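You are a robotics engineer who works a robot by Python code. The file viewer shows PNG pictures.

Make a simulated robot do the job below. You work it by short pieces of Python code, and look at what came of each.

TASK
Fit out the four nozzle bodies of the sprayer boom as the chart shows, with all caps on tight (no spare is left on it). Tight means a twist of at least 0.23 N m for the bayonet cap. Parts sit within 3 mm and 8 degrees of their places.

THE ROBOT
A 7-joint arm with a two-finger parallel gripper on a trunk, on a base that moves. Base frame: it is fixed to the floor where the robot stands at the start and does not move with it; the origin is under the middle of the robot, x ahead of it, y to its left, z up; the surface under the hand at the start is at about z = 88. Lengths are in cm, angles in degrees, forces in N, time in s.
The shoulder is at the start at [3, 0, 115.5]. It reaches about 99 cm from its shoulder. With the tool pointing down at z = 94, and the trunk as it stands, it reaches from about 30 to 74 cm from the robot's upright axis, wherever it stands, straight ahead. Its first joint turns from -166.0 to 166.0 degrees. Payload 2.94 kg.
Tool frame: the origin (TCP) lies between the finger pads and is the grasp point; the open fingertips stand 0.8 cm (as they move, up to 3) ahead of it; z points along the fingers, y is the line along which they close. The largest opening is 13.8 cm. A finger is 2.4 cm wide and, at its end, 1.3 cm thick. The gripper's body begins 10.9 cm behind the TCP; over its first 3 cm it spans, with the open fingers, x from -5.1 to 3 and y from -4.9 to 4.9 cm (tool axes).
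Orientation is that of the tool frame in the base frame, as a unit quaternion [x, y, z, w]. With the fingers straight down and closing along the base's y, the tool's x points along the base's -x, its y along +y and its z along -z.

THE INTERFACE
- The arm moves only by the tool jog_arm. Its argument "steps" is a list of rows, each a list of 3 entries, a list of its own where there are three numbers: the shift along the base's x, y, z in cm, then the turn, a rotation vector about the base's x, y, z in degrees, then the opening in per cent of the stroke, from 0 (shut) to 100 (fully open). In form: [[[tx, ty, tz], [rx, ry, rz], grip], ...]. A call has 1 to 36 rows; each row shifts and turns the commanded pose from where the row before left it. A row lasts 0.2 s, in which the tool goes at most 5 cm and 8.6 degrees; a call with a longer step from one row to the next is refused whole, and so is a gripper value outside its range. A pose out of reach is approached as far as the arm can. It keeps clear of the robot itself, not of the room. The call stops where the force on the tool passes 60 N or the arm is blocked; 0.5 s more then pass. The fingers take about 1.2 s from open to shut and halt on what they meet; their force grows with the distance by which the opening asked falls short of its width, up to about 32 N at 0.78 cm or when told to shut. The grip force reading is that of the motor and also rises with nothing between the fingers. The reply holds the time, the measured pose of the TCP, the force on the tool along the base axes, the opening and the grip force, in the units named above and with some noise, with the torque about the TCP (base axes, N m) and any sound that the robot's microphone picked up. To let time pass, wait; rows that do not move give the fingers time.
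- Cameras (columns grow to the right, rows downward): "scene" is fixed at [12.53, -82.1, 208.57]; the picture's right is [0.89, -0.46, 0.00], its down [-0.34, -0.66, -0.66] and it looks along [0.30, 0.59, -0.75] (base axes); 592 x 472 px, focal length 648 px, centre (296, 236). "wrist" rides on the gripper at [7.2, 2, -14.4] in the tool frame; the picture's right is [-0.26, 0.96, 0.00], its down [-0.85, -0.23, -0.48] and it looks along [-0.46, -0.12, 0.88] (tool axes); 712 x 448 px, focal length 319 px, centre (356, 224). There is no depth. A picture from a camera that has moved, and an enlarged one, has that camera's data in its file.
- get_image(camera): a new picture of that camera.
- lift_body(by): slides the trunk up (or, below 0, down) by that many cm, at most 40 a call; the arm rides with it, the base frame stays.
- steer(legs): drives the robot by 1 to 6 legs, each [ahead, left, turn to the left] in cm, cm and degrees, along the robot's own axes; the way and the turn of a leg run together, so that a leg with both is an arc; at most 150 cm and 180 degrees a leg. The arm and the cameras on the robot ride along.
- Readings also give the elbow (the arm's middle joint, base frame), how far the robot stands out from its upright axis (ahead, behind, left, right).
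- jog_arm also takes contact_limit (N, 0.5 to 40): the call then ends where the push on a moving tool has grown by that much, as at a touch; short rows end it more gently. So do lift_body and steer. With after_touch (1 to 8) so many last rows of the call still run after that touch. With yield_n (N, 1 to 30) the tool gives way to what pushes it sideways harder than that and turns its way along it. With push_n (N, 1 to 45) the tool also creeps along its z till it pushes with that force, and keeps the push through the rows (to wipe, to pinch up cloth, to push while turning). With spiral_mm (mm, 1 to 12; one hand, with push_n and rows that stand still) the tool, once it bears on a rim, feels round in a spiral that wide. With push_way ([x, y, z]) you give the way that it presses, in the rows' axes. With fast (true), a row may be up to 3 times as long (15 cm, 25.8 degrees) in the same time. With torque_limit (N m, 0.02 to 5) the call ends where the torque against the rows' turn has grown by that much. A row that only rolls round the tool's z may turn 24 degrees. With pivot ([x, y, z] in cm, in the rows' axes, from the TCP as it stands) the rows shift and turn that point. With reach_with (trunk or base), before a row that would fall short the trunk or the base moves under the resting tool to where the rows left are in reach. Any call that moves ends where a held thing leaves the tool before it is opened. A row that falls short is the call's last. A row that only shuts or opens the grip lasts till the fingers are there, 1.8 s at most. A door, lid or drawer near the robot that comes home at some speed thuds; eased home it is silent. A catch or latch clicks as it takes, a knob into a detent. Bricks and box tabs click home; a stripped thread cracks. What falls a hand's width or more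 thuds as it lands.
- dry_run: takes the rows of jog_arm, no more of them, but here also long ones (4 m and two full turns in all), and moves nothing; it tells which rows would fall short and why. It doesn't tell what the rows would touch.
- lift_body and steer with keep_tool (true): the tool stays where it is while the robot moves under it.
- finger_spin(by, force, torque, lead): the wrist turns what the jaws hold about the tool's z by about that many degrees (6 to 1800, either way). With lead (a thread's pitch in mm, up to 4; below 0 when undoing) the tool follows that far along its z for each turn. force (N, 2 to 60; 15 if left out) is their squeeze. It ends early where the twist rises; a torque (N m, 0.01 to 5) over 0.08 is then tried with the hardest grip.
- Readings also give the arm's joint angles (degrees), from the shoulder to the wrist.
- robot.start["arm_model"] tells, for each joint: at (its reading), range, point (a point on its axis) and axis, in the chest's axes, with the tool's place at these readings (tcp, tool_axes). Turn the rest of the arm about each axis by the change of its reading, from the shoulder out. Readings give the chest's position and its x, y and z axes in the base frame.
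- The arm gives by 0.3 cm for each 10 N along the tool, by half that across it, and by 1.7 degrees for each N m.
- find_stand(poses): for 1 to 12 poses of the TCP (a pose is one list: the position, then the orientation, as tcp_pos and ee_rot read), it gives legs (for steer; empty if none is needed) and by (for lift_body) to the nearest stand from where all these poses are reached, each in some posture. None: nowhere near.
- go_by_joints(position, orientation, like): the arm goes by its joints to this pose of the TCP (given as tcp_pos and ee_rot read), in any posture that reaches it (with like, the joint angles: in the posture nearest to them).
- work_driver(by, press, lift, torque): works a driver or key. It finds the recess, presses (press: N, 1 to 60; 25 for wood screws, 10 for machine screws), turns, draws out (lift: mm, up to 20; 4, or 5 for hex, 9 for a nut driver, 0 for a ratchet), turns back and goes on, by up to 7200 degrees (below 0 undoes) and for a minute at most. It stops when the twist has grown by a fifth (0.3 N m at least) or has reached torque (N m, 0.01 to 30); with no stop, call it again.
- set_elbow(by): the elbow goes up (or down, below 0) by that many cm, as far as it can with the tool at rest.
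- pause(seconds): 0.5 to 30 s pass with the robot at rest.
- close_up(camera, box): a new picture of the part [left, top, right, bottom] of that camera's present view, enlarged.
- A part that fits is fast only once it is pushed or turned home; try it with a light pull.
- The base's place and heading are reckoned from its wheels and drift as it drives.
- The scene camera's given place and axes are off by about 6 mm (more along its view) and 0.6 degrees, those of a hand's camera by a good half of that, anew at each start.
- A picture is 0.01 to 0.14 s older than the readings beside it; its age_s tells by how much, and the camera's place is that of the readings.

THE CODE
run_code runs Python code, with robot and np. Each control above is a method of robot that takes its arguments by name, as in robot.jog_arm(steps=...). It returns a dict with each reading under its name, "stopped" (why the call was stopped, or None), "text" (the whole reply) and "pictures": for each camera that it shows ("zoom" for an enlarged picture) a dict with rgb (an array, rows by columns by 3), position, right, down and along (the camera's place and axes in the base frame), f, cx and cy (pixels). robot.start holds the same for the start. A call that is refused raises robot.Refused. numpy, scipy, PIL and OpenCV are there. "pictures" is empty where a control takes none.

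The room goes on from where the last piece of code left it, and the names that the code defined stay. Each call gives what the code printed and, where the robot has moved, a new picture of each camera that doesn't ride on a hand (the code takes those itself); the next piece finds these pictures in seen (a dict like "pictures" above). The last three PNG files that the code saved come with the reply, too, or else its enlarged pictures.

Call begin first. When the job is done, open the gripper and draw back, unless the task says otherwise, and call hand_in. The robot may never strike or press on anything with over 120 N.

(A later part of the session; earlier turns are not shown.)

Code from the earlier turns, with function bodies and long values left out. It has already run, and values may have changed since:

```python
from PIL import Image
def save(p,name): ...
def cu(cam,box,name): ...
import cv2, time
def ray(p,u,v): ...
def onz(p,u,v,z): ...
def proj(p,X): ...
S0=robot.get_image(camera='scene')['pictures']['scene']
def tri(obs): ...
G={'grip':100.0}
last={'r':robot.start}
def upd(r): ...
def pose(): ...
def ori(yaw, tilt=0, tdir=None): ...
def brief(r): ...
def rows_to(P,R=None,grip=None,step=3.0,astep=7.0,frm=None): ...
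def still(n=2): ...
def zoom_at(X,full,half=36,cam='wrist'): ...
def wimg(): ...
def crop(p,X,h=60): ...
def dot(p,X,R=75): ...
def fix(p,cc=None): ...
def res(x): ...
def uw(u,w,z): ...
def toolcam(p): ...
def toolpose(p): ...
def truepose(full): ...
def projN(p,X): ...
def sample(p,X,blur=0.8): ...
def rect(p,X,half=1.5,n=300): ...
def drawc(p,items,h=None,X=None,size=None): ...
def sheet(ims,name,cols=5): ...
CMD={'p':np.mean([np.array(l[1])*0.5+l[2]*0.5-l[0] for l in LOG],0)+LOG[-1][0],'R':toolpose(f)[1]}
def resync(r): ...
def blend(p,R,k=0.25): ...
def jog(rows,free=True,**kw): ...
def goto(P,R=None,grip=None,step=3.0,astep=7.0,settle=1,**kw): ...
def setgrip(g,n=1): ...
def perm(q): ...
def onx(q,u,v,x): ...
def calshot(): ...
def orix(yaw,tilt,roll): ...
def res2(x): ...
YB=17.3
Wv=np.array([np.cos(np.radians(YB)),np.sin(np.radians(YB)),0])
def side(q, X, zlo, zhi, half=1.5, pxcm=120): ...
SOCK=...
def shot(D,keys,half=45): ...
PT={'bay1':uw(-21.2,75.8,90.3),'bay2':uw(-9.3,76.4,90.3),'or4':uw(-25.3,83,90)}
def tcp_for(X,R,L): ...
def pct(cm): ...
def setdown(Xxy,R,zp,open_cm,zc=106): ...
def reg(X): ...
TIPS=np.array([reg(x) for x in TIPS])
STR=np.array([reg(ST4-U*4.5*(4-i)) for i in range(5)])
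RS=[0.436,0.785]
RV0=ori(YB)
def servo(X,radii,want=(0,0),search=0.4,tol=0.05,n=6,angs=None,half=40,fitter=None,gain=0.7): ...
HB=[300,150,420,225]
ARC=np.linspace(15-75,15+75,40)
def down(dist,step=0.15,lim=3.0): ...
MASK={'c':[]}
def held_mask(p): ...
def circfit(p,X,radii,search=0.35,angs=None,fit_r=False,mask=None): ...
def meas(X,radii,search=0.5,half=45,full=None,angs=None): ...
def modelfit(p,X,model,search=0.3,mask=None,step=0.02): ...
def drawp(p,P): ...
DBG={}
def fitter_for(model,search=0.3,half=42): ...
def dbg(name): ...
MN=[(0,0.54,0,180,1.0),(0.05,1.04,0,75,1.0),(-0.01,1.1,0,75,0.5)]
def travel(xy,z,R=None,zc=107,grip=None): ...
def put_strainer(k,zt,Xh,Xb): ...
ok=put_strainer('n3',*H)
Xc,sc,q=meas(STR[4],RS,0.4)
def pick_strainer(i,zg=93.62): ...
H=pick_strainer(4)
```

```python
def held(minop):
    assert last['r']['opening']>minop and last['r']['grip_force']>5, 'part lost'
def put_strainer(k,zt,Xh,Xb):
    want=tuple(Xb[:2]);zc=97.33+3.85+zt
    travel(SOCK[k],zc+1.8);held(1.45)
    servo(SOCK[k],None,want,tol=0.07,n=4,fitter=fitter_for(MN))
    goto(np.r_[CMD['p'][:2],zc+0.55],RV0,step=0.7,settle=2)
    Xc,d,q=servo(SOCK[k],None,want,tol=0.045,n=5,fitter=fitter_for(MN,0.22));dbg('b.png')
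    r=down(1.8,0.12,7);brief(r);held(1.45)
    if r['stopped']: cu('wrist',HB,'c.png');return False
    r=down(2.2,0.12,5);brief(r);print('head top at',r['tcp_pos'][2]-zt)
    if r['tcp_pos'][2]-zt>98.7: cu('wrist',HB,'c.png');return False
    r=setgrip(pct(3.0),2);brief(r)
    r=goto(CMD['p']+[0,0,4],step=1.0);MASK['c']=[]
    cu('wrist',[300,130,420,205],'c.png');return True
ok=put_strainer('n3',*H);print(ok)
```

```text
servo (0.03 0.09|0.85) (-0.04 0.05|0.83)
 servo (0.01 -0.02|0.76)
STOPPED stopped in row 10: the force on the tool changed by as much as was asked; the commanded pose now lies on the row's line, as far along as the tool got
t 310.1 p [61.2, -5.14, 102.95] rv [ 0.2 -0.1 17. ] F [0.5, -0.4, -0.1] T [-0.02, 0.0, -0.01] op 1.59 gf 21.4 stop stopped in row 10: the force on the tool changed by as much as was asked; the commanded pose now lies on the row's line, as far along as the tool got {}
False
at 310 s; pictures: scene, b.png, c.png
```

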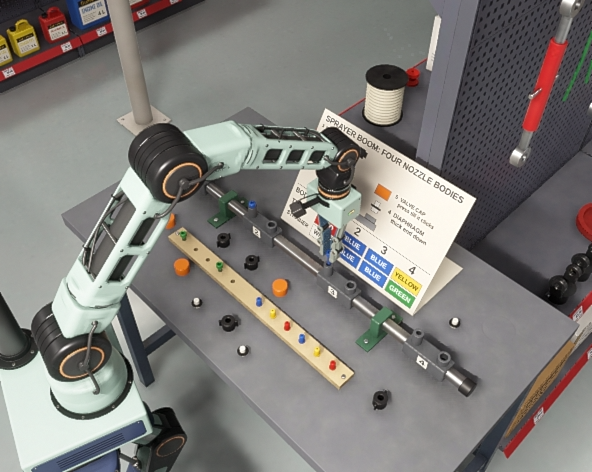

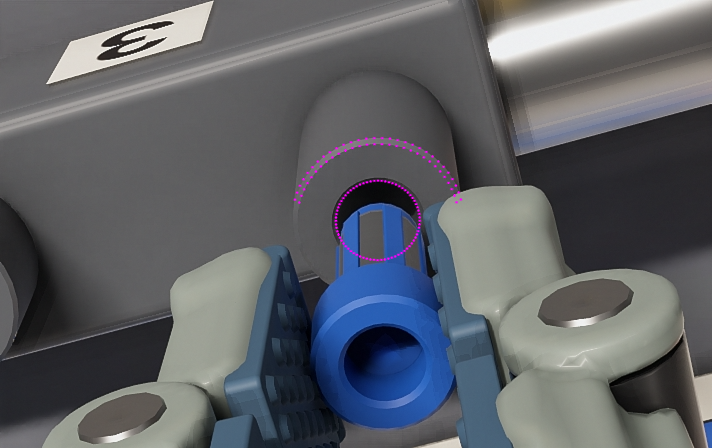

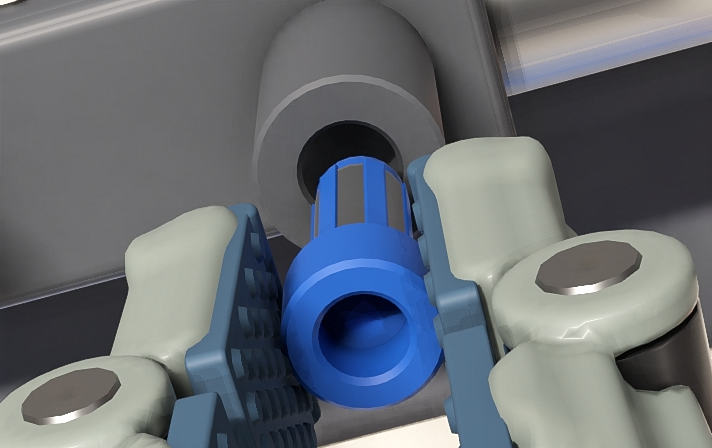

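```python
def offset(X,want,fitter):
    f=wimg();p,R=toolpose(f);Xc,sc,q=fitter(np.array(X,float),f)
    zt_=(R.inv().apply(Xc-p))[2];d=Xc-(p+R.apply([want[0],want[1],zt_]));d[2]=0
    return d,sc,p
def enter(X,want,fitter,zc,depth,lim=6,tries=5,minop=1.0):
    """zc: TCP height of first rim contact; goes depth below it"""
    for t in range(tries):
        r=down(CMD['p'][2]-(zc-depth),0.1,lim);held(minop)
        print('  try',t,r['tcp_pos'],'stopped' if r['stopped'] else 'free',r['contact_force'])
        if not r['stopped']: return True
        d,sc,p=offset(X,want,fitter);print('   off',d[:2],round(sc,2),'z',p[2])
        if r['tcp_pos'][2]<zc-0.45: return False
        g=G['grip'];up=zc+0.4-CMD['p'][2]
        jog([[[0,0,float(up)],[0,0,0],g],[list(map(float,d*0.9)),[0,0,0],g],[[0,0,0],[0,0,0],g]])
        d,sc,p=offset(X,want,fitter);print('   now',d[:2],round(sc,2),'z',p[2])
        if np.linalg.norm(d)>0.09: jog([[list(map(float,d*0.6)),[0,0,0],g]])
    return False
zt,Xh,Xb=H;want=tuple(Xb[:2]);zc=97.33+3.85+zt;ft=fitter_for(MN,0.4)
d,sc,p=offset(SOCK['n3'],want,ft);print(d,sc,p,zc);dbg('a.png')
g=G['grip'];jog([[[0,0,0.45],[0,0,0],g],[list(map(float,d*0.9)),[0,0,0],g],[[0,0,0],[0,0,0],g]])
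print(offset(SOCK['n3'],want,ft))
print(enter(SOCK['n3'],want,ft,zc,1.0,minop=1.45))
cu('wrist',HB,'c.png')
```

```text
[-0.241 -0.113  0.   ] 0.6986460320802379 [ 61.108  -5.106 102.978] 102.98337338865103
(array([-0.023,  0.065,  0.   ]), 0.7409954779792695, array([ 60.909,  -5.115, 103.411]))
  try 0 [60.98, -5.27, 101.75] free [-0.3, -0.5, -0.6]
True
at 314 s; pictures: scene, a.png, c.png
```

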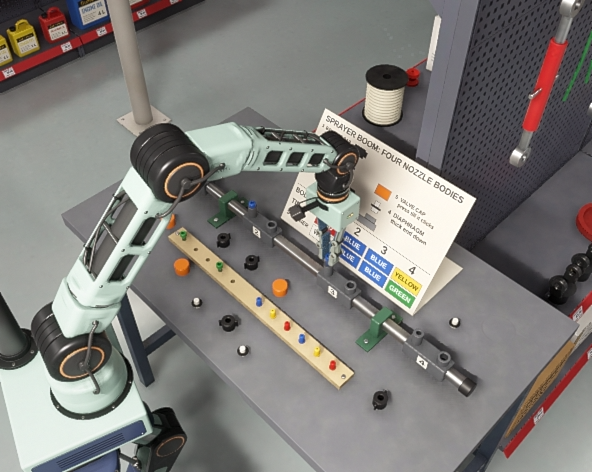

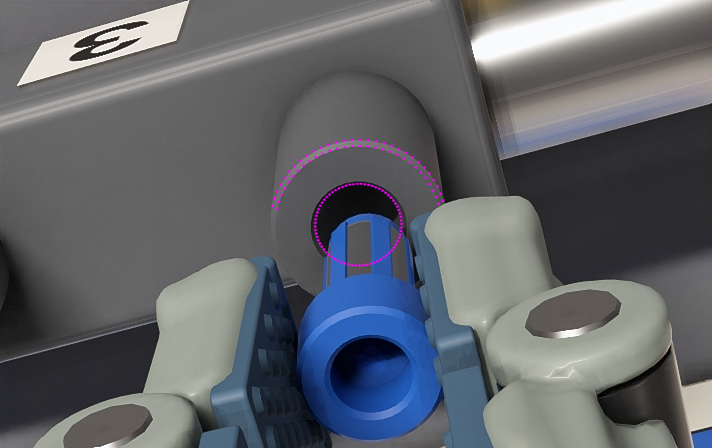

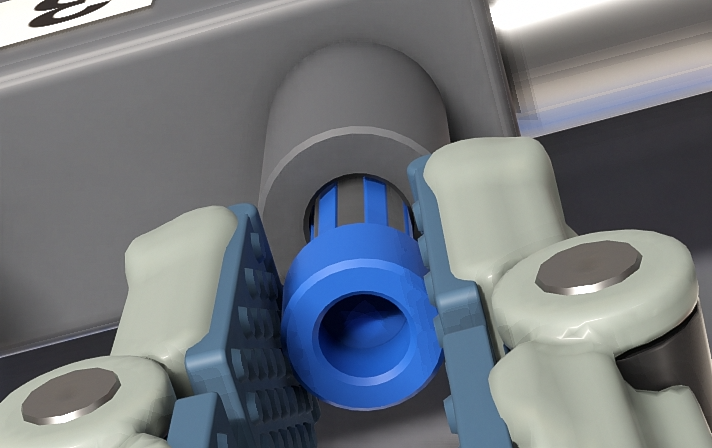

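```python
def seat_strainer(zt):
    r=down(2.2,0.12,5);brief(r);print('head top at',r['tcp_pos'][2]-zt)
    if r['tcp_pos'][2]-zt>98.7: cu('wrist',HB,'c.png');return False
    r=setgrip(pct(3.0),2);brief(r)
    r=goto(CMD['p']+[0,0,4],step=1.0);MASK['c']=[]
    cu('wrist',[300,130,420,205],'c.png');return True
def put_strainer(k,zt,Xh,Xb):
    want=tuple(Xb[:2]);zc=97.33+3.85+zt
    travel(SOCK[k],zc+1.8);held(1.45)
    servo(SOCK[k],None,want,tol=0.07,n=4,fitter=fitter_for(MN))
    goto(np.r_[CMD['p'][:2],zc+0.45],RV0,step=0.7,settle=2)
    Xc,d,q=servo(SOCK[k],None,want,tol=0.06,n=4,fitter=fitter_for(MN,0.25));dbg('b.png')
    if not enter(SOCK[k],want,fitter_for(MN,0.35),zc,1.0,minop=1.45): cu('wrist',HB,'c.png');return False
    return seat_strainer(zt)
assert seat_strainer(zt)
H=pick_strainer(3)
```

```text
STOPPED stopped in row 18: the force on the tool changed by as much as was asked; the commanded pose now lies on the row's line, as far along as the tool got
t 318.0 p [60.83, -5.15, 100.31] rv [-0.2  0.1 17. ] F [-0.3, 0.4, 0.4] T [0.01, -0.04, 0.0] op 1.59 gf 22.7 stop stopped in row 18: the force on the tool changed by as much as was asked; the commanded pose now lies on the row's line, as far along as the tool got {}
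head top at 98.50662661134896
t 318.7 p [60.82, -5.15, 100.3] rv [-0.2  0.1 17. ] F [0.4, -0.2, -1.0] T [0.02, -0.03, -0.02] op 2.98 gf 0.1 stop None {}
 servo (-0.02 0.05|0.96)
 servo (0.05 0.13|0.86) (0.05 -0.05|0.84) (-0.02 -0.12|0.86) (-0.07 -0.14|0.87) (0.03 0.01|0.88)
t 329.3 p [40.71, 10.2, 93.56] rv [ 0.1 -0.  17.2] F [0.2, -0.1, 0.0] T [0.0, -0.02, 0.0] op 1.59 gf 22.3 stop None {}
  lift [40.84, 10.02, 93.9] [-0.06, -0.02, -0.15] 1.59 [-0.041  0.011] 0.83
  lift [40.87, 10.29, 94.23] [-0.02, 0.31, -0.09] 1.59 [-0.041  0.011] 0.82
  lift [40.93, 10.18, 94.66] [-0.12, 0.19, 0.15] 1.59 [-0.041  0.011] 0.77
  lift [40.87, 10.13, 95.0] [0.14, 0.35, 0.17] 1.59 [-0.041  0.011] 0.79
  lift [40.9, 10.0, 95.54] [0.11, 0.2, -0.21] 1.59 [-0.041  0.011] 0.83
held head [-0.041  0.011  1.811] 0.8714362193579983 end [-0.04  -0.014  5.411] 1.1173761204773016
at 335 s; pictures: scene, c.png, a.png
```

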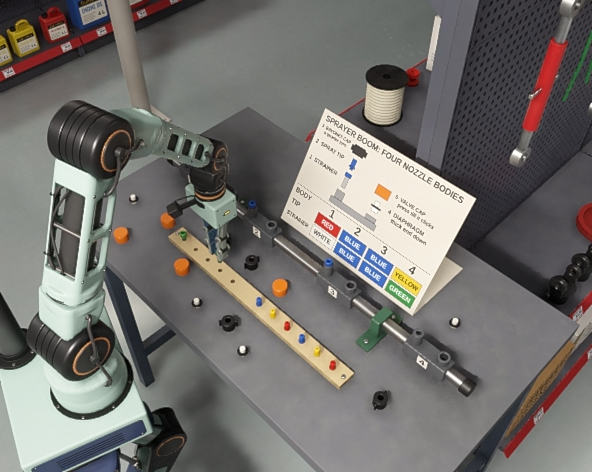

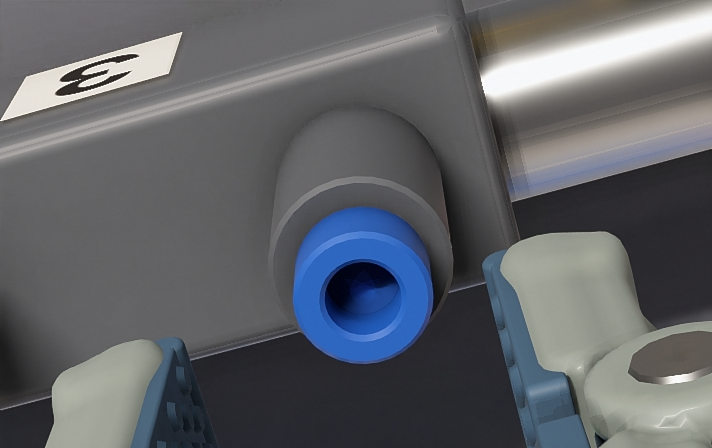

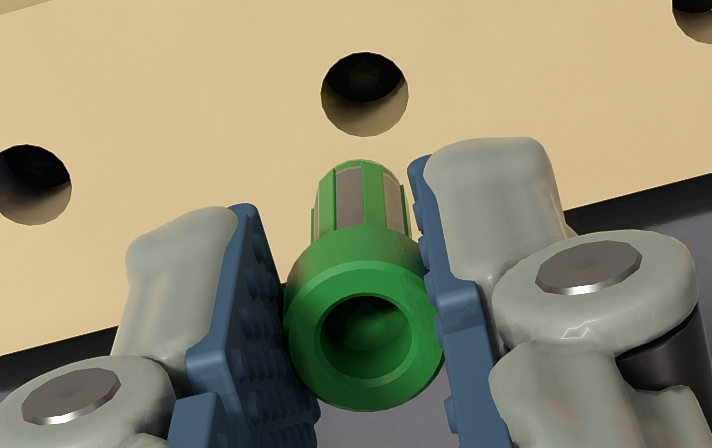

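```python
ok=put_strainer('n4',*H);print(ok)
if ok:
    ims=[]
    for k in ('n4','n3','n2','n1'):
        X=SOCK[k];yaw=np.degrees(np.arctan2(X[1]+12.3,X[0]-7))*0.3+YB*0.7
        travel(X-Wv*4,103,ori(YB,35),zc=106,grip=pct(5))
        f=wimg();z=zoom_at(X+[0,0,.5],fix(f),38);q=fix(z)
        Xc,sc,P=modelfit(q,X,[(0.05,1.04,0,85,1.0),(-0.01,1.1,0,85,1.0)],0.3)
        ims.append(side(q,Xc,95.5,100,1.5,110))
    sheet(ims,'a.png',4)
```

```text
servo (0.05 -0.08|0.85) (0.06 0.03|0.85)
 servo (-0.03 0.12|0.76) (-0.10 0.03|0.81) (-0.06 0.01|0.79)
  try 0 [68.39, -29.06, 102.1] free [-1.1, 0.7, -0.5]
STOPPED stopped in row 18: the force on the tool changed by as much as was asked; the commanded pose now lies on the row's line, as far along as the tool got
t 350.2 p [68.29, -29.1, 100.21] rv [ 0.1 -0.  17.2] F [-0.2, -0.6, 0.5] T [-0.05, -0.02, 0.01] op 1.59 gf 22.0 stop stopped in row 18: the force on the tool changed by as much as was asked; the commanded pose now lies on the row's line, as far along as the tool got {}
head top at 98.39852750544003
t 350.9 p [68.32, -29.11, 100.02] rv [ 0.1 -0.  17.2] F [0.3, -0.5, -0.2] T [0.01, 0.01, -0.01] op 2.95 gf 0.0 stop None {}
True
at 367 s; pictures: scene, b.png, c.png, a.png
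```

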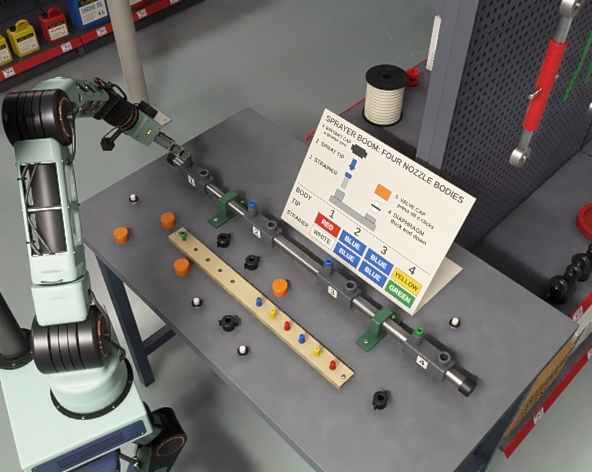

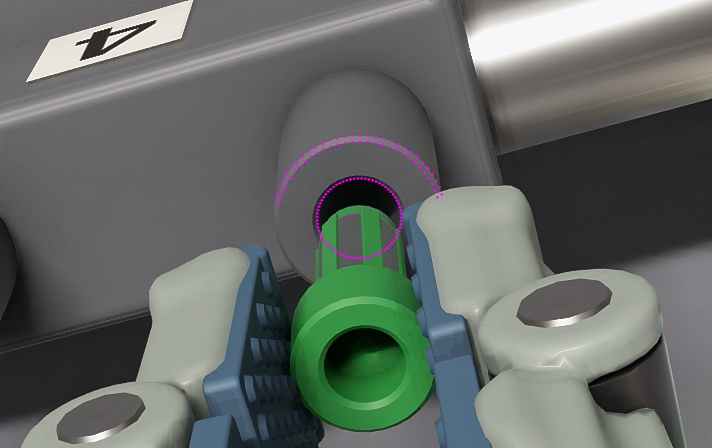

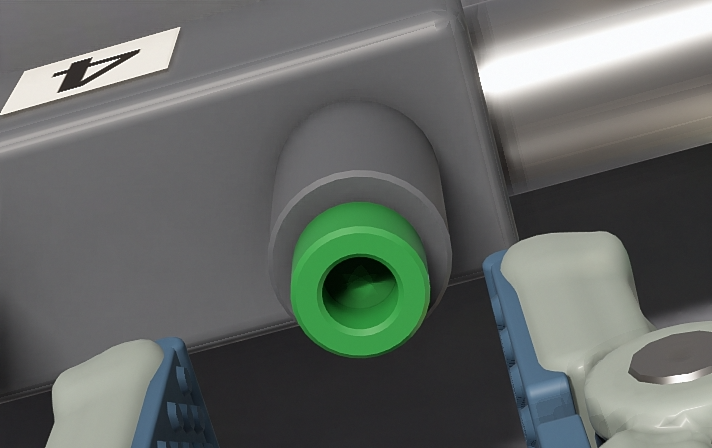

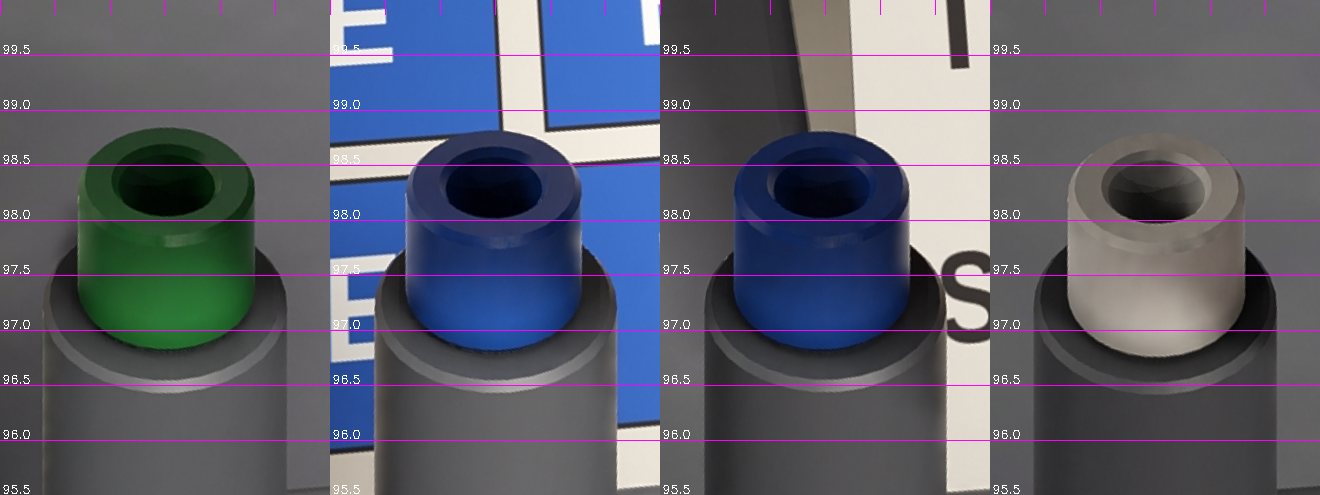

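```python
def dotfit(X,f):
    z=zoom_at(X,fix(f),40);q=fix(z)
    Xc,sc,P=modelfit(q,X,[(0,0.13,0,180,1.0),(-0.1,0.58,180,80,0.3)],0.35)
    DBG['im']=drawp(q,P);return Xc,sc,q
def tip_in_hand(zt,name='a.png'):
    z2=cu('wrist',HB,name);qt=toolcam(z2)
    Xh,sc,P=modelfit(qt,[0,0,zt],[(0,0.13,0,180,1.0)],0.35)
    Xf,sf_,P2=modelfit(qt,[0,0,zt+2.15],[(0,0.74,0,45,1.0)],0.2)
    Image.fromarray(drawp(qt,np.vstack([P,P2]))).save(name)
    return Xh,Xf,sc,sf_
def pick_tip(i,zg=93.05):
    MASK['c']=[]
    travel(TIPS[i],95.8,grip=pct(3.0))
    servo(TIPS[i],None,tol=0.12,fitter=dotfit)
    goto(np.r_[CMD['p'][:2],zg],RV0,step=0.7,settle=2)
    Xc,d,q=servo(TIPS[i],None,tol=0.06,fitter=dotfit)
    zt=(last['r']['tcp_pos'][2]+toolpose(wimg())[0][2]+CMD['p'][2])/3-91.53
    setgrip(pct(1.6));r=setgrip(pct(0.55),2);brief(r)
    print('  gripped',tip_in_hand(zt))
    for k in range(3):
        r=jog([[[0,0,0.2],[0,0,0],G['grip']]]*2+[[[0,0,0],[0,0,0],G['grip']]]*2)
        print('  lift',r['tcp_pos'],r.get('mean force'),r['opening']);held(1.05)
    r=goto(CMD['p']+[0,0,2.5],step=1);held(1.05)
    Xh,Xf,sc,sf_=tip_in_hand(zt);print('held',Xh,Xf,sc,sf_)
    MASK['c']=[[((Xh[0],Xh[1],zt+2.2),0.8),((Xh[0],Xh[1],zt),0.66)]]
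    return zt,Xh,Xf
goto(uw(-15,45,107),RV0)
H=pick_tip(2)
```

```text
servo (0.07 -0.12|1.07) (0.11 -0.02|1.08)
 servo (-0.00 0.03|1.05)
t 376.3 p [47.6, -11.4, 93.16] rv [ 0.1  0.2 17. ] F [0.0, 0.3, -0.2] T [-0.02, 0.02, -0.01] op 1.19 gf 18.7 stop None {}
  gripped (array([ 0.002, -0.002,  1.611]), array([-0.016, -0.008,  3.761]), 1.1134044285378084, 0.9198189804252465)
  lift [47.69, -11.21, 93.58] [0.2, -0.27, -0.15] 1.19
  lift [47.61, -11.25, 93.94] [-0.22, 0.1, -0.04] 1.19
  lift [47.62, -11.0, 94.35] [-0.07, 0.28, -0.3] 1.19
held [ 0.002 -0.002  1.611] [-0.02  -0.02   3.761] 1.1134044285378084 0.9469407325541038
at 380 s; pictures: scene, a.png
```

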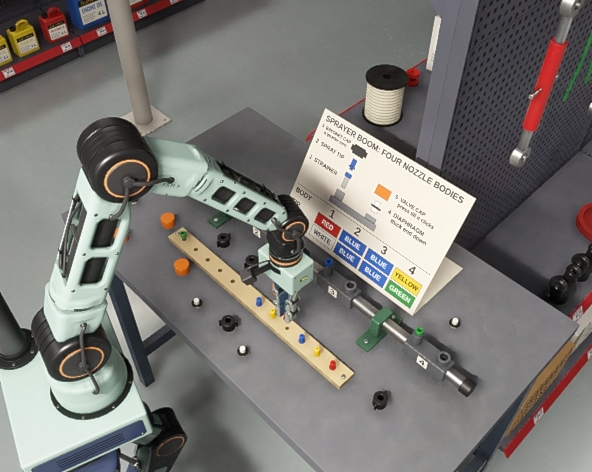

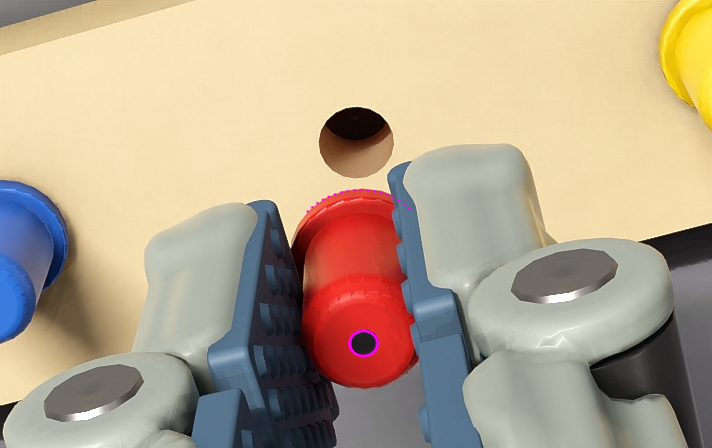

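```python
zt,Xh,Xf=H
MSH=[(0,0.44,0,180,1.0),(0.05,0.5,0,180,0.5),(0.05,0.72,0,110,0.7),(-0.03,0.8,0,110,0.7),(-0.95,0.8,0,70,1.0)]
ZS=98.28
def sx(k): return np.r_[SOCK[k][:2],ZS]
want=tuple((Xh[:2]+Xf[:2])/2);zseat=98.33+2.18+zt
travel(SOCK['n1'],zseat+2.6,zc=108);held(1.05)
sp=seen['scene'] if 'scene' in seen else S0
u,v=proj(S0,CMD['p']-[0,0,4]);cu('scene',[int(u-30),int(v-24),int(u+30),int(v+24)],'c.png')
servo(sx('n1'),None,want,tol=0.07,n=4,fitter=fitter_for(MSH));dbg('a.png')
goto(np.r_[CMD['p'][:2],zseat+1.2],RV0,step=0.7,settle=2)
Xc,d,q=servo(sx('n1'),None,want,tol=0.05,n=4,fitter=fitter_for(MSH,0.25));dbg('b.png');brief(last['r'])
```

```text
servo (-0.11 -0.24|0.78) (-0.03 -0.10|0.76) (-0.01 -0.01|0.72)
 servo (-0.02 0.10|0.55) (-0.04 0.02|0.64)
t 388.5 p [45.91, 42.48, 103.28] rv [ 0.1 -0.1 17.5] F [-1.1, 0.6, 0.8] T [0.03, 0.03, -0.02] op 1.19 gf 18.5 stop None {}
at 389 s; pictures: scene, c.png, a.png, b.png
```

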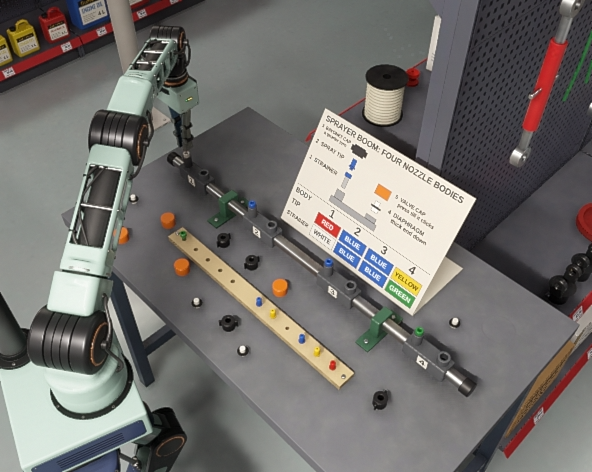

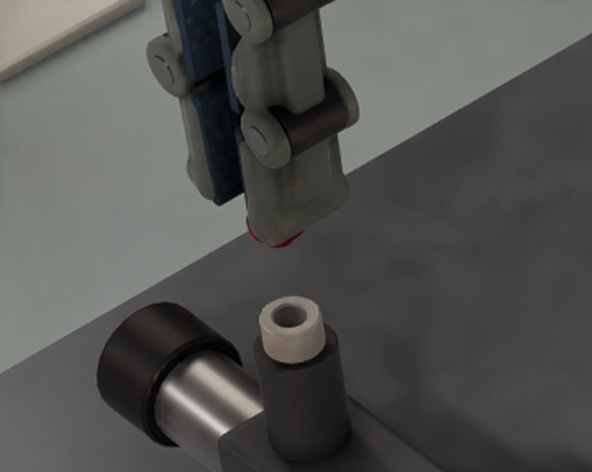

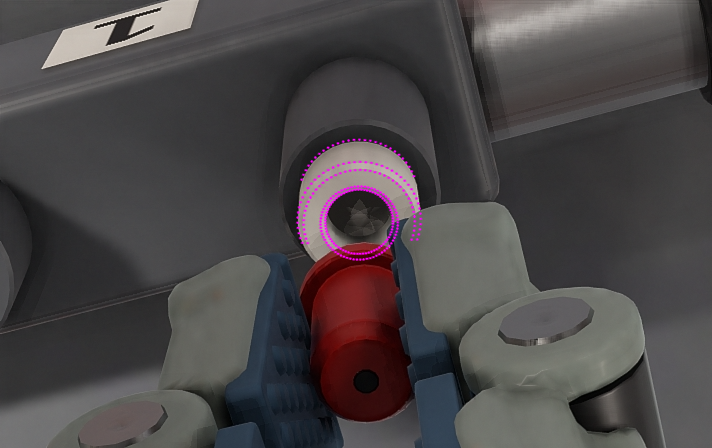

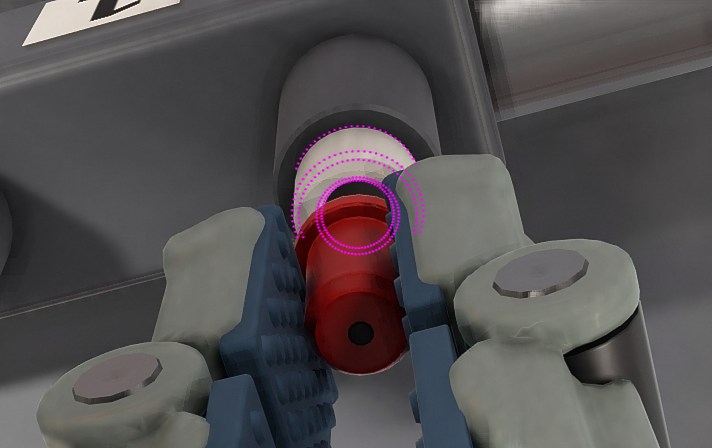

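```python
r=down(1.8,0.08,4);brief(r);print(r['tcp_pos'][2]-zseat)
print(offset(sx('n1'),want,fitter_for(MSH[2:],0.3)));dbg('a.png')
print(tip_in_hand(zt,'b.png'))
u,v=proj(S0,CMD['p']-[0,0,4]);cu('scene',[int(u-30),int(v-24),int(u+30),int(v+24)],'c.png')
```

```text
STOPPED stopped in row 17: the force on the tool changed by as much as was asked; the commanded pose now lies on the row's line, as far along as the tool got
t 392.5 p [45.85, 42.47, 102.1] rv [-0.  -0.1 17.4] F [1.0, 1.0, 0.3] T [0.04, 0.03, -0.02] op 1.19 gf 18.5 stop stopped in row 17: the force on the tool changed by as much as was asked; the commanded pose now lies on the row's line, as far along as the tool got {}
-0.021193489627620465
(array([0.05 , 0.052, 0.   ]), 0.6712808261825847, array([ 45.846,  42.351, 102.062]))
(array([0.006, 0.006, 1.611]), array([-0.012, -0.02 ,  3.761]), 0.9999662455250378, 0.9582089926335804)
at 392 s; pictures: scene, a.png, b.png, c.png
```

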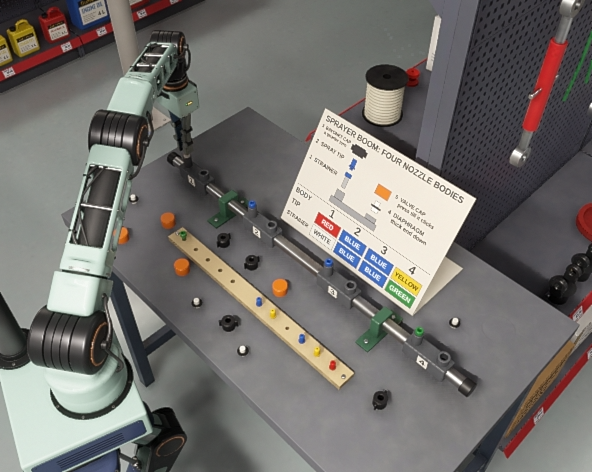

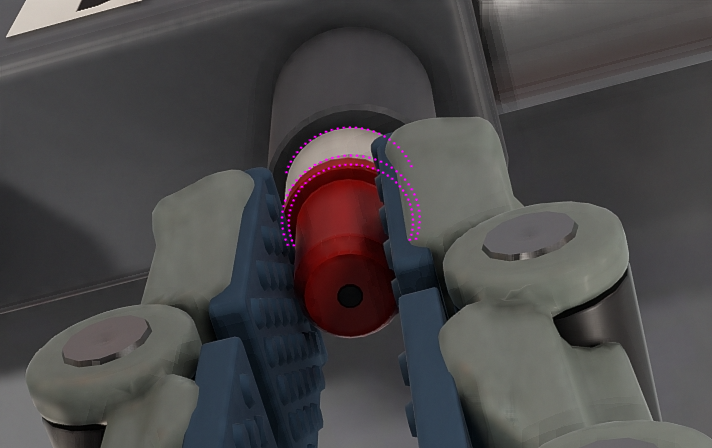

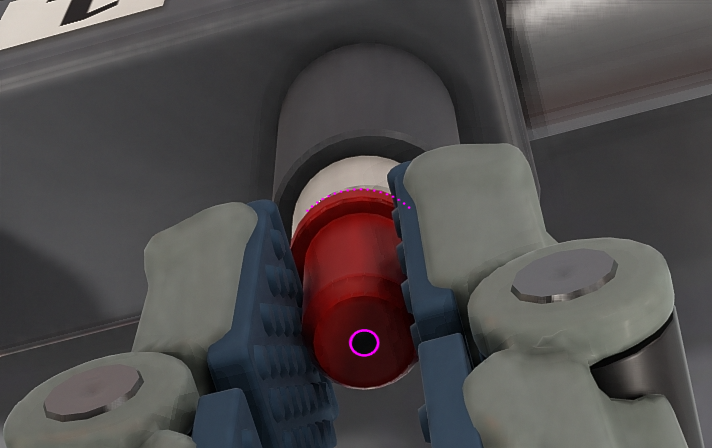

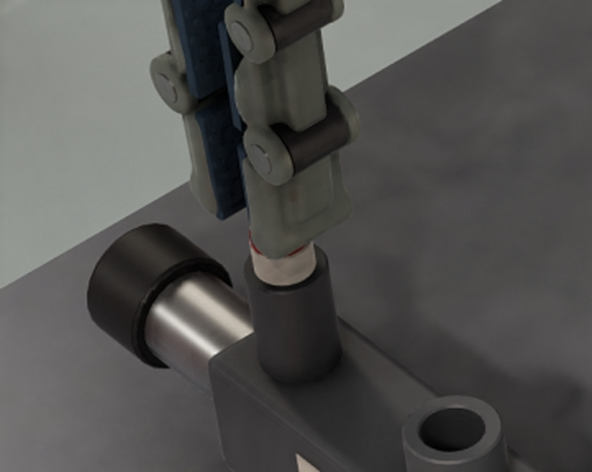

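```python
def release_tip():
    r=setgrip(pct(1.5),2);r=setgrip(pct(3.0),2)
    r=goto(CMD['p']+[0,0,4],step=1.0);MASK['c']=[]
    cu('wrist',[300,140,420,215],'c.png')
def put_tip(k,zt,Xh,Xf):
    want=tuple((Xh[:2]+Xf[:2])/2);zseat=98.33+2.18+zt
    travel(SOCK[k],zseat+2.6,zc=108);held(1.05)
    servo(sx(k),None,want,tol=0.08,n=4,fitter=fitter_for(MSH))
    goto(np.r_[CMD['p'][:2],zseat+1.15],RV0,step=0.7,settle=2)
    servo(sx(k),None,want,tol=0.05,n=4,fitter=fitter_for(MSH,0.25));dbg('b.png')
    for t in range(4):
        r=down(CMD['p'][2]-zseat+0.6,0.08,4);held(1.05)
        d,sc,p=offset(sx(k),want,fitter_for(MSH[2:],0.35))
        h=(r['tcp_pos'][2]+p[2])/2-zseat;Xh2,Xf2,_,_=tip_in_hand(zt,'a.png')
        print('  touch at',round(h,2),'off',d[:2],round(sc,2),'in hand',(Xh2-Xh)[:2],(Xf2-Xf)[:2])
        if np.linalg.norm(Xh2-Xh)>0.06: return False
        if h<0.2 and r['stopped']: release_tip();return True
        g=G['grip'];jog([[[0,0,float(zseat+1.1-CMD['p'][2])],[0,0,0],g],[list(map(float,d*0.9)),[0,0,0],g],[[0,0,0],[0,0,0],g]])
        servo(sx(k),None,want,tol=0.07,n=2,fitter=fitter_for(MSH,0.25));dbg('b.png')
    return False
def travel(xy,z,R=None,zc=108,grip=None):
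    R=RV0 if R is None else R
    if CMD['p'][2]<zc-0.3: goto(np.r_[CMD['p'][:2],zc],settle=0)
    goto(np.r_[xy[:2],zc],R,grip=grip,settle=0,step=3.5)
    return goto(np.r_[xy[:2],z],R,settle=2,step=2.5)
release_tip();cu('wrist',[300,140,420,215],'d.png')
H=pick_tip(0);ok=put_tip('n2',*H);print(ok)
```

```text
servo (-0.10 -0.03|1.08)
 servo (-0.19 0.04|1.06) (-0.11 -0.01|1.06) (0.09 -0.00|1.06) (-0.01 0.00|1.06)
t 404.9 p [44.87, -2.67, 93.03] rv [-0.1 -0.1 17.5] F [-0.6, -0.7, 0.7] T [-0.02, -0.03, 0.03] op 1.21 gf 20.9 stop None {}
  gripped (array([-0.006,  0.006,  1.544]), array([-0.02 ,  0.004,  3.694]), 1.1134044285378084, 0.8448869032082028)
  lift [44.73, -2.65, 93.49] [0.07, 0.46, -0.12] 1.21
  lift [44.95, -2.74, 93.78] [-0.21, 0.22, 0.06] 1.21
  lift [44.87, -2.55, 94.17] [0.03, -0.04, -0.16] 1.21
held [-0.002  0.006  1.544] [-0.016  0.008  3.694] 1.1134044285378084 0.9204981879088099
 servo (-0.13 0.06|0.73) (0.01 0.04|0.73)
 servo (0.00 0.06|0.53) (0.01 -0.04|0.65)
STOPPED stopped in row 19: the force on the tool changed by as much as was asked; the commanded pose now lies on the row's line, as far along as the tool got
  touch at 0.08 off [ 0.029 -0.043] 0.61 in hand [-0.004  0.004] [ 0.044 -0.036]
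True
at 422 s; pictures: scene, b.png, a.png, c.png
```

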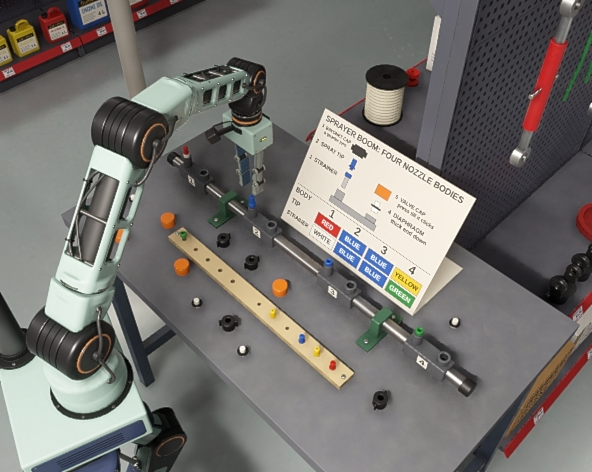

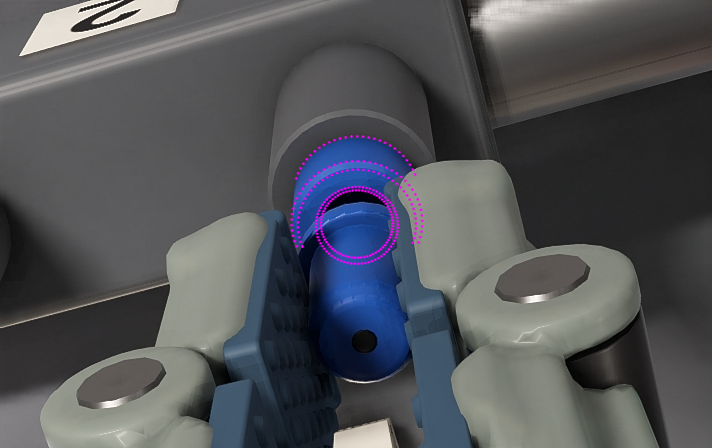

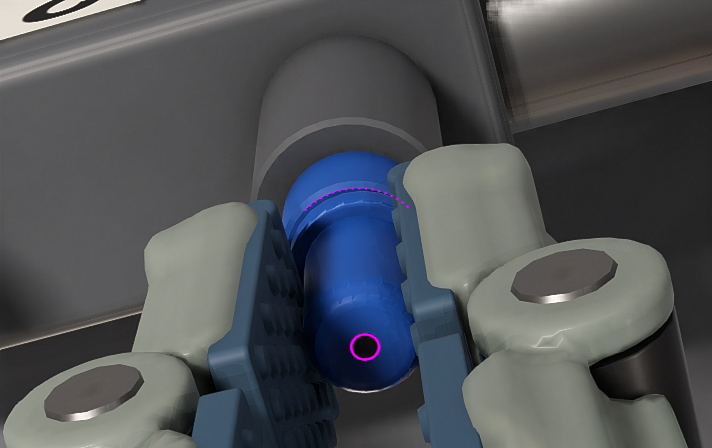

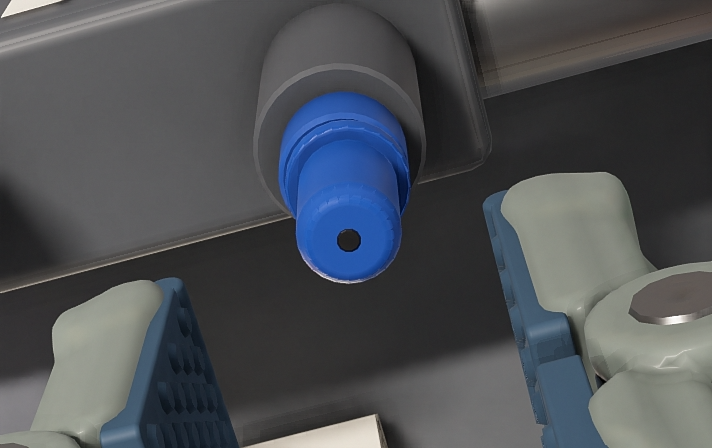

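```python
H=pick_tip(3);ok=put_tip('n3',*H);print(ok)
```

```text
servo (-0.02 0.14|1.09) (0.04 0.02|1.08)
 servo (0.06 -0.01|1.06)
t 430.6 p [48.95, -15.52, 93.08] rv [-0.2 -0.1 17.5] F [0.6, -1.1, 0.3] T [0.0, -0.02, -0.01] op 1.2 gf 18.6 stop None {}
  gripped (array([-0.038,  0.006,  1.566]), array([-0.048,  0.004,  3.716]), 1.1134044285378084, 0.8589954405208365)
  lift [48.77, -15.57, 93.49] [0.17, -0.4, -0.14] 1.2
  lift [48.82, -15.47, 93.92] [-0.15, -0.01, -0.03] 1.2
  lift [48.7, -15.47, 94.41] [0.2, -0.2, 0.16] 1.2
held [-0.038  0.002  1.566] [-0.048  0.004  3.716] 1.1134044285378084 0.9188523182311679
 servo (-0.11 -0.09|0.78) (0.02 -0.05|0.75)
 servo (0.00 0.09|0.53) (0.05 -0.06|0.58) (0.07 -0.10|0.60) (-0.05 0.03|0.66) (0.00 -0.05|0.66)
STOPPED stopped in row 18: the force on the tool changed by as much as was asked; the commanded pose now lies on the row's line, as far along as the tool got
  touch at -0.02 off [0.033 0.052] 0.53 in hand [-0.036  0.   ] [0.056 0.064]
True
at 449 s; pictures: scene, b.png, a.png, c.png
```

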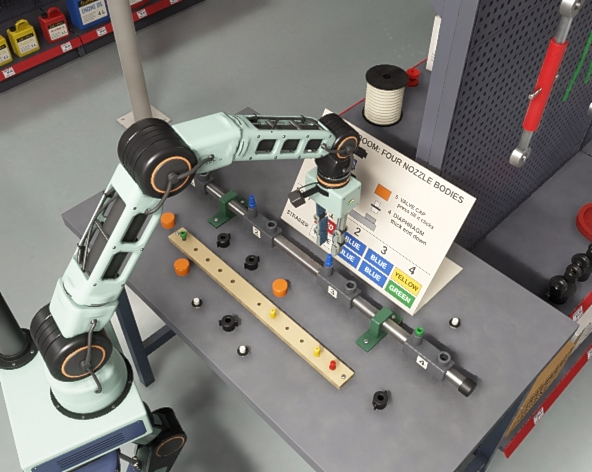

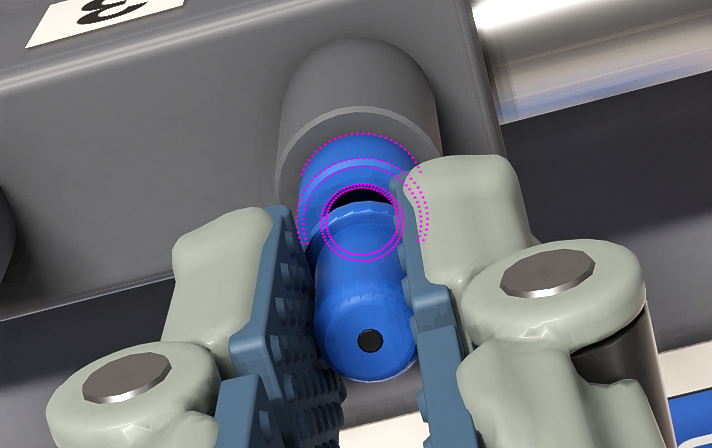

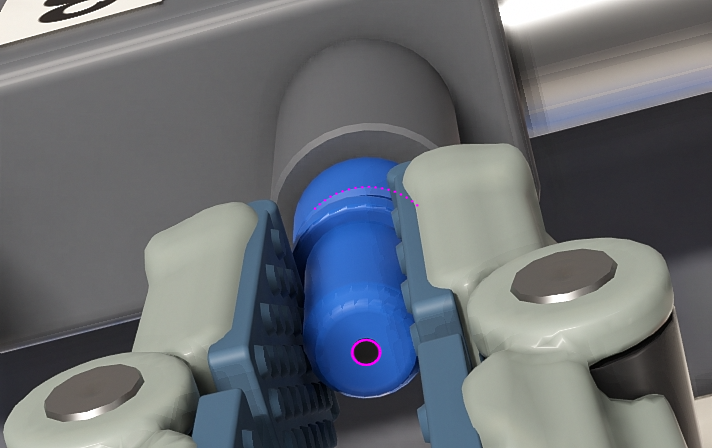

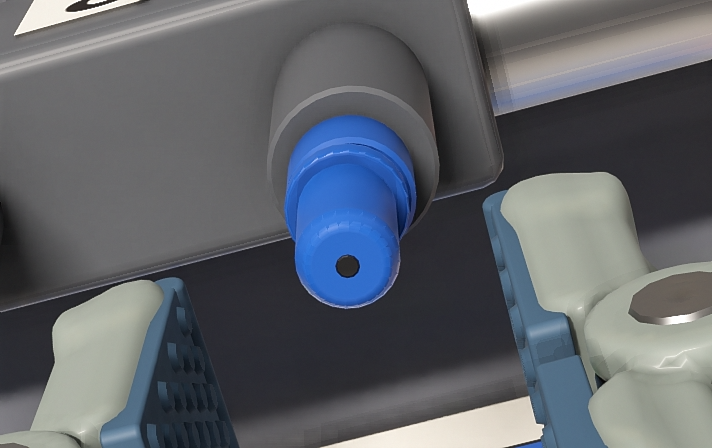

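```python
H=pick_tip(4);ok=put_tip('n4',*H);print(ok)
def sideviews(keys,zlo,zhi,name,model=None,half=1.5,back=5,z=105,hp=48,ppc=90):
    ims=[];out={}
    for k in keys:
        X=SOCK[k]
        travel(X-Wv*back,z,ori(YB,35),zc=108,grip=pct(6))
        f=wimg();zz=zoom_at(np.r_[X[:2],(zlo+zhi)/2],fix(f),hp);q=fix(zz)
        Xc,sc,P=modelfit(q,X,model or [(0.05,1.04,0,85,1.0),(-0.01,1.1,0,85,1.0)],0.25)
        ims.append(side(q,Xc,zlo,zhi,half,ppc));out[k]=(q,Xc)
    sheet(ims,name,4);return out
if ok: SVW=sideviews(('n4','n3','n2','n1'),96,101.5,'a.png')
```

```text
servo (-0.14 -0.24|1.09) (-0.06 -0.05|1.09)
 servo (-0.11 0.19|1.06) (0.04 0.01|1.06)
t 456.8 p [50.21, -19.86, 93.06] rv [-0.1  0.  17. ] F [0.7, 0.2, -0.1] T [0.01, 0.04, -0.01] op 1.2 gf 19.0 stop None {}
  gripped (array([-0.102, -0.002,  1.499]), array([-0.104, -0.008,  3.649]), 1.1134044285378084, 0.7968925020521235)
  lift [50.18, -19.8, 93.42] [-0.17, -0.33, -0.25] 1.2
  lift [50.09, -19.75, 93.9] [0.03, -0.1, -0.01] 1.2
  lift [50.27, -19.78, 94.09] [-0.16, -0.66, 0.39] 1.2
held [-0.106  0.002  1.499] [-0.104 -0.008  3.649] 1.1134044285378084 0.8122299218310959
 servo (-0.19 0.02|0.72) (-0.15 -0.01|0.70) (-0.01 -0.09|0.72) (0.19 -0.09|0.72) (-0.01 0.02|0.69)
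 servo (0.04 -0.02|0.51)
STOPPED stopped in row 18: the force on the tool changed by as much as was asked; the commanded pose now lies on the row's line, as far along as the tool got
  touch at -0.06 off [0.049 0.038] 0.48 in hand [0. 0.] [ 0.016 -0.016]
True
at 488 s; pictures: scene, b.png, c.png, a.png
```

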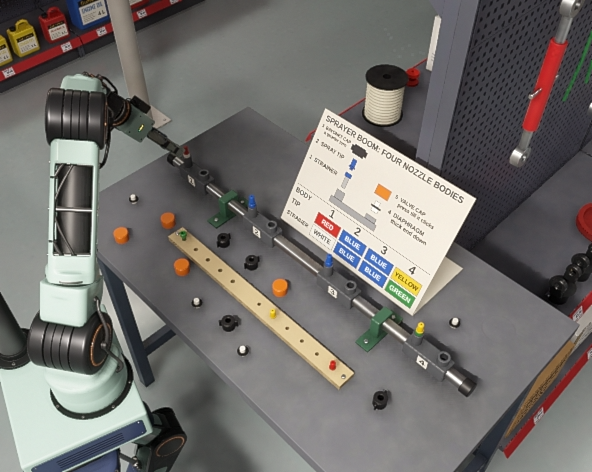

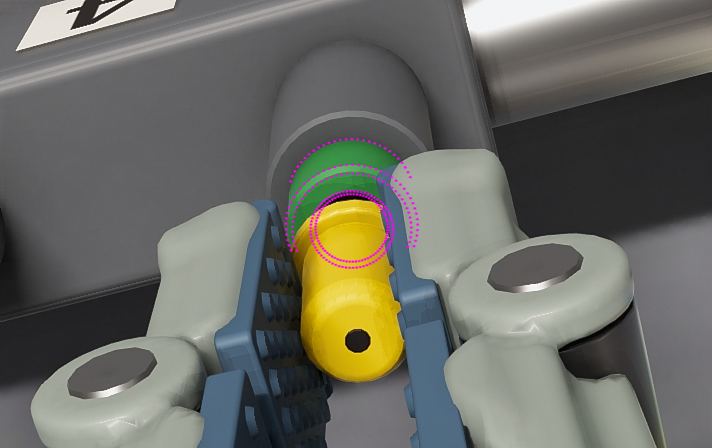

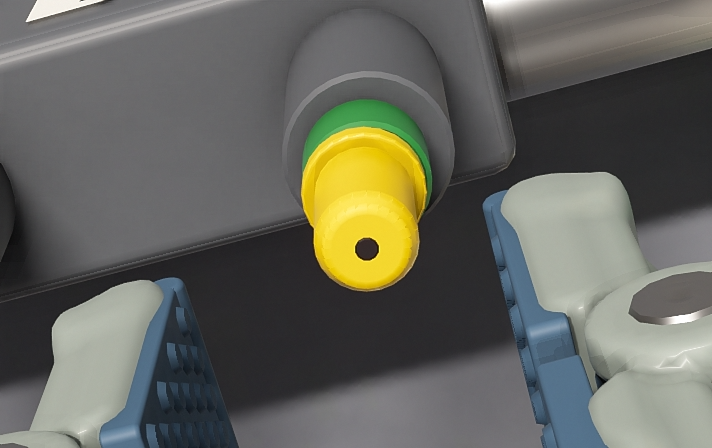

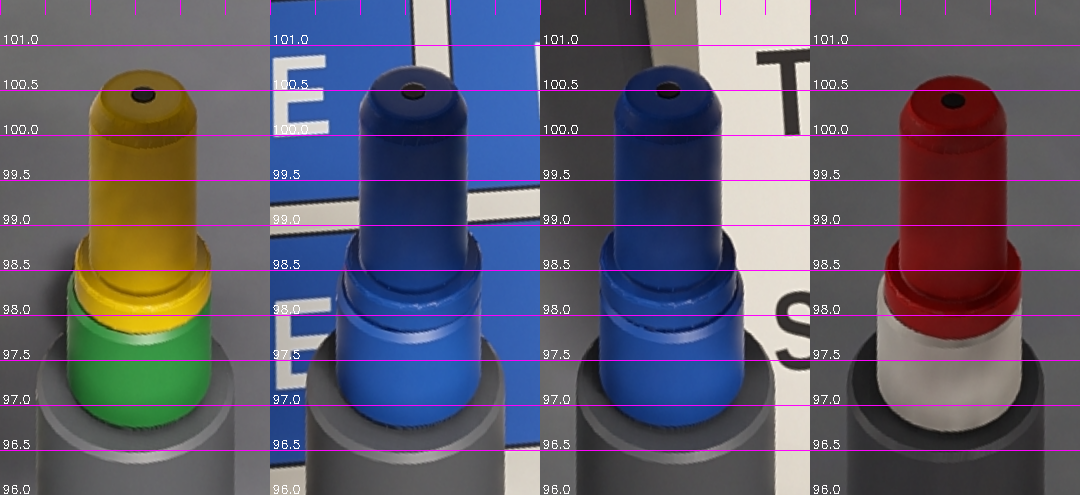

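```python
MB=[(0,0.637,0,180,1.0),(0.03,1.41,180,100,0.6),(0.05,1.36,0,70,0.4)]
ZB=90.9
def wingdir(q,X):
    # find wing direction from a rectified polar strip on the wing-top plane
    th=np.radians(np.arange(0,360,1.0));best=[]
    I=np.sqrt(cv2.GaussianBlur(q['rgb'].astype(np.float32),(0,0),1.0)+4);qq=dict(q);qq['rgb']=I
    rr=np.linspace(1.55,1.9,6)
    def val(off):
        P=np.zeros((len(th),len(rr),3));P[...,0]=X[0]+np.cos(th)[:,None]*rr-np.sin(th)[:,None]*off;P[...,1]=X[1]+np.sin(th)[:,None]*rr+np.cos(th)[:,None]*off;P[...,2]=X[2]-0.3
        return sample(qq,P,0).mean((1,2))
    e=np.abs(val(0.24)-val(0.11))+np.abs(val(-0.24)-val(-0.11))
    e=e[:180]+e[180:];k=int(np.argmax(e));return k,float(e[k]/np.median(e))
def look_bay(key):
    MASK['c']=[]
    X=np.r_[PT[key][:2],ZB]
    travel(X,98,grip=pct(5))
    f=wimg();z=zoom_at(X,fix(f),50);q=fix(z)
    Xc,sc,P=modelfit(q,X,MB,0.9,step=0.03);PT[key]=Xc
    a,qual=wingdir(q,Xc);a=(a-YB+90)%180-90+YB
    dd=np.array([np.cos(np.radians(a)),np.sin(np.radians(a)),0])
    Image.fromarray(drawp(q,np.vstack([P,[Xc+dd*s_-[0,0,.3] for s_ in np.linspace(-2,2,30)]]))).save('a.png')
    print(key,Xc,Xc-X,round(sc,2),'wing',a,qual);return a
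goto(uw(-15,45,108),RV0)
a=look_bay('bay1')
```

```text
bay1 [45.114 18.604 90.9  ] [0.042 0.176 0.   ] 0.85 wing 5.0000000000000036 7.500121593475342
at 492 s; pictures: scene, a.png
```

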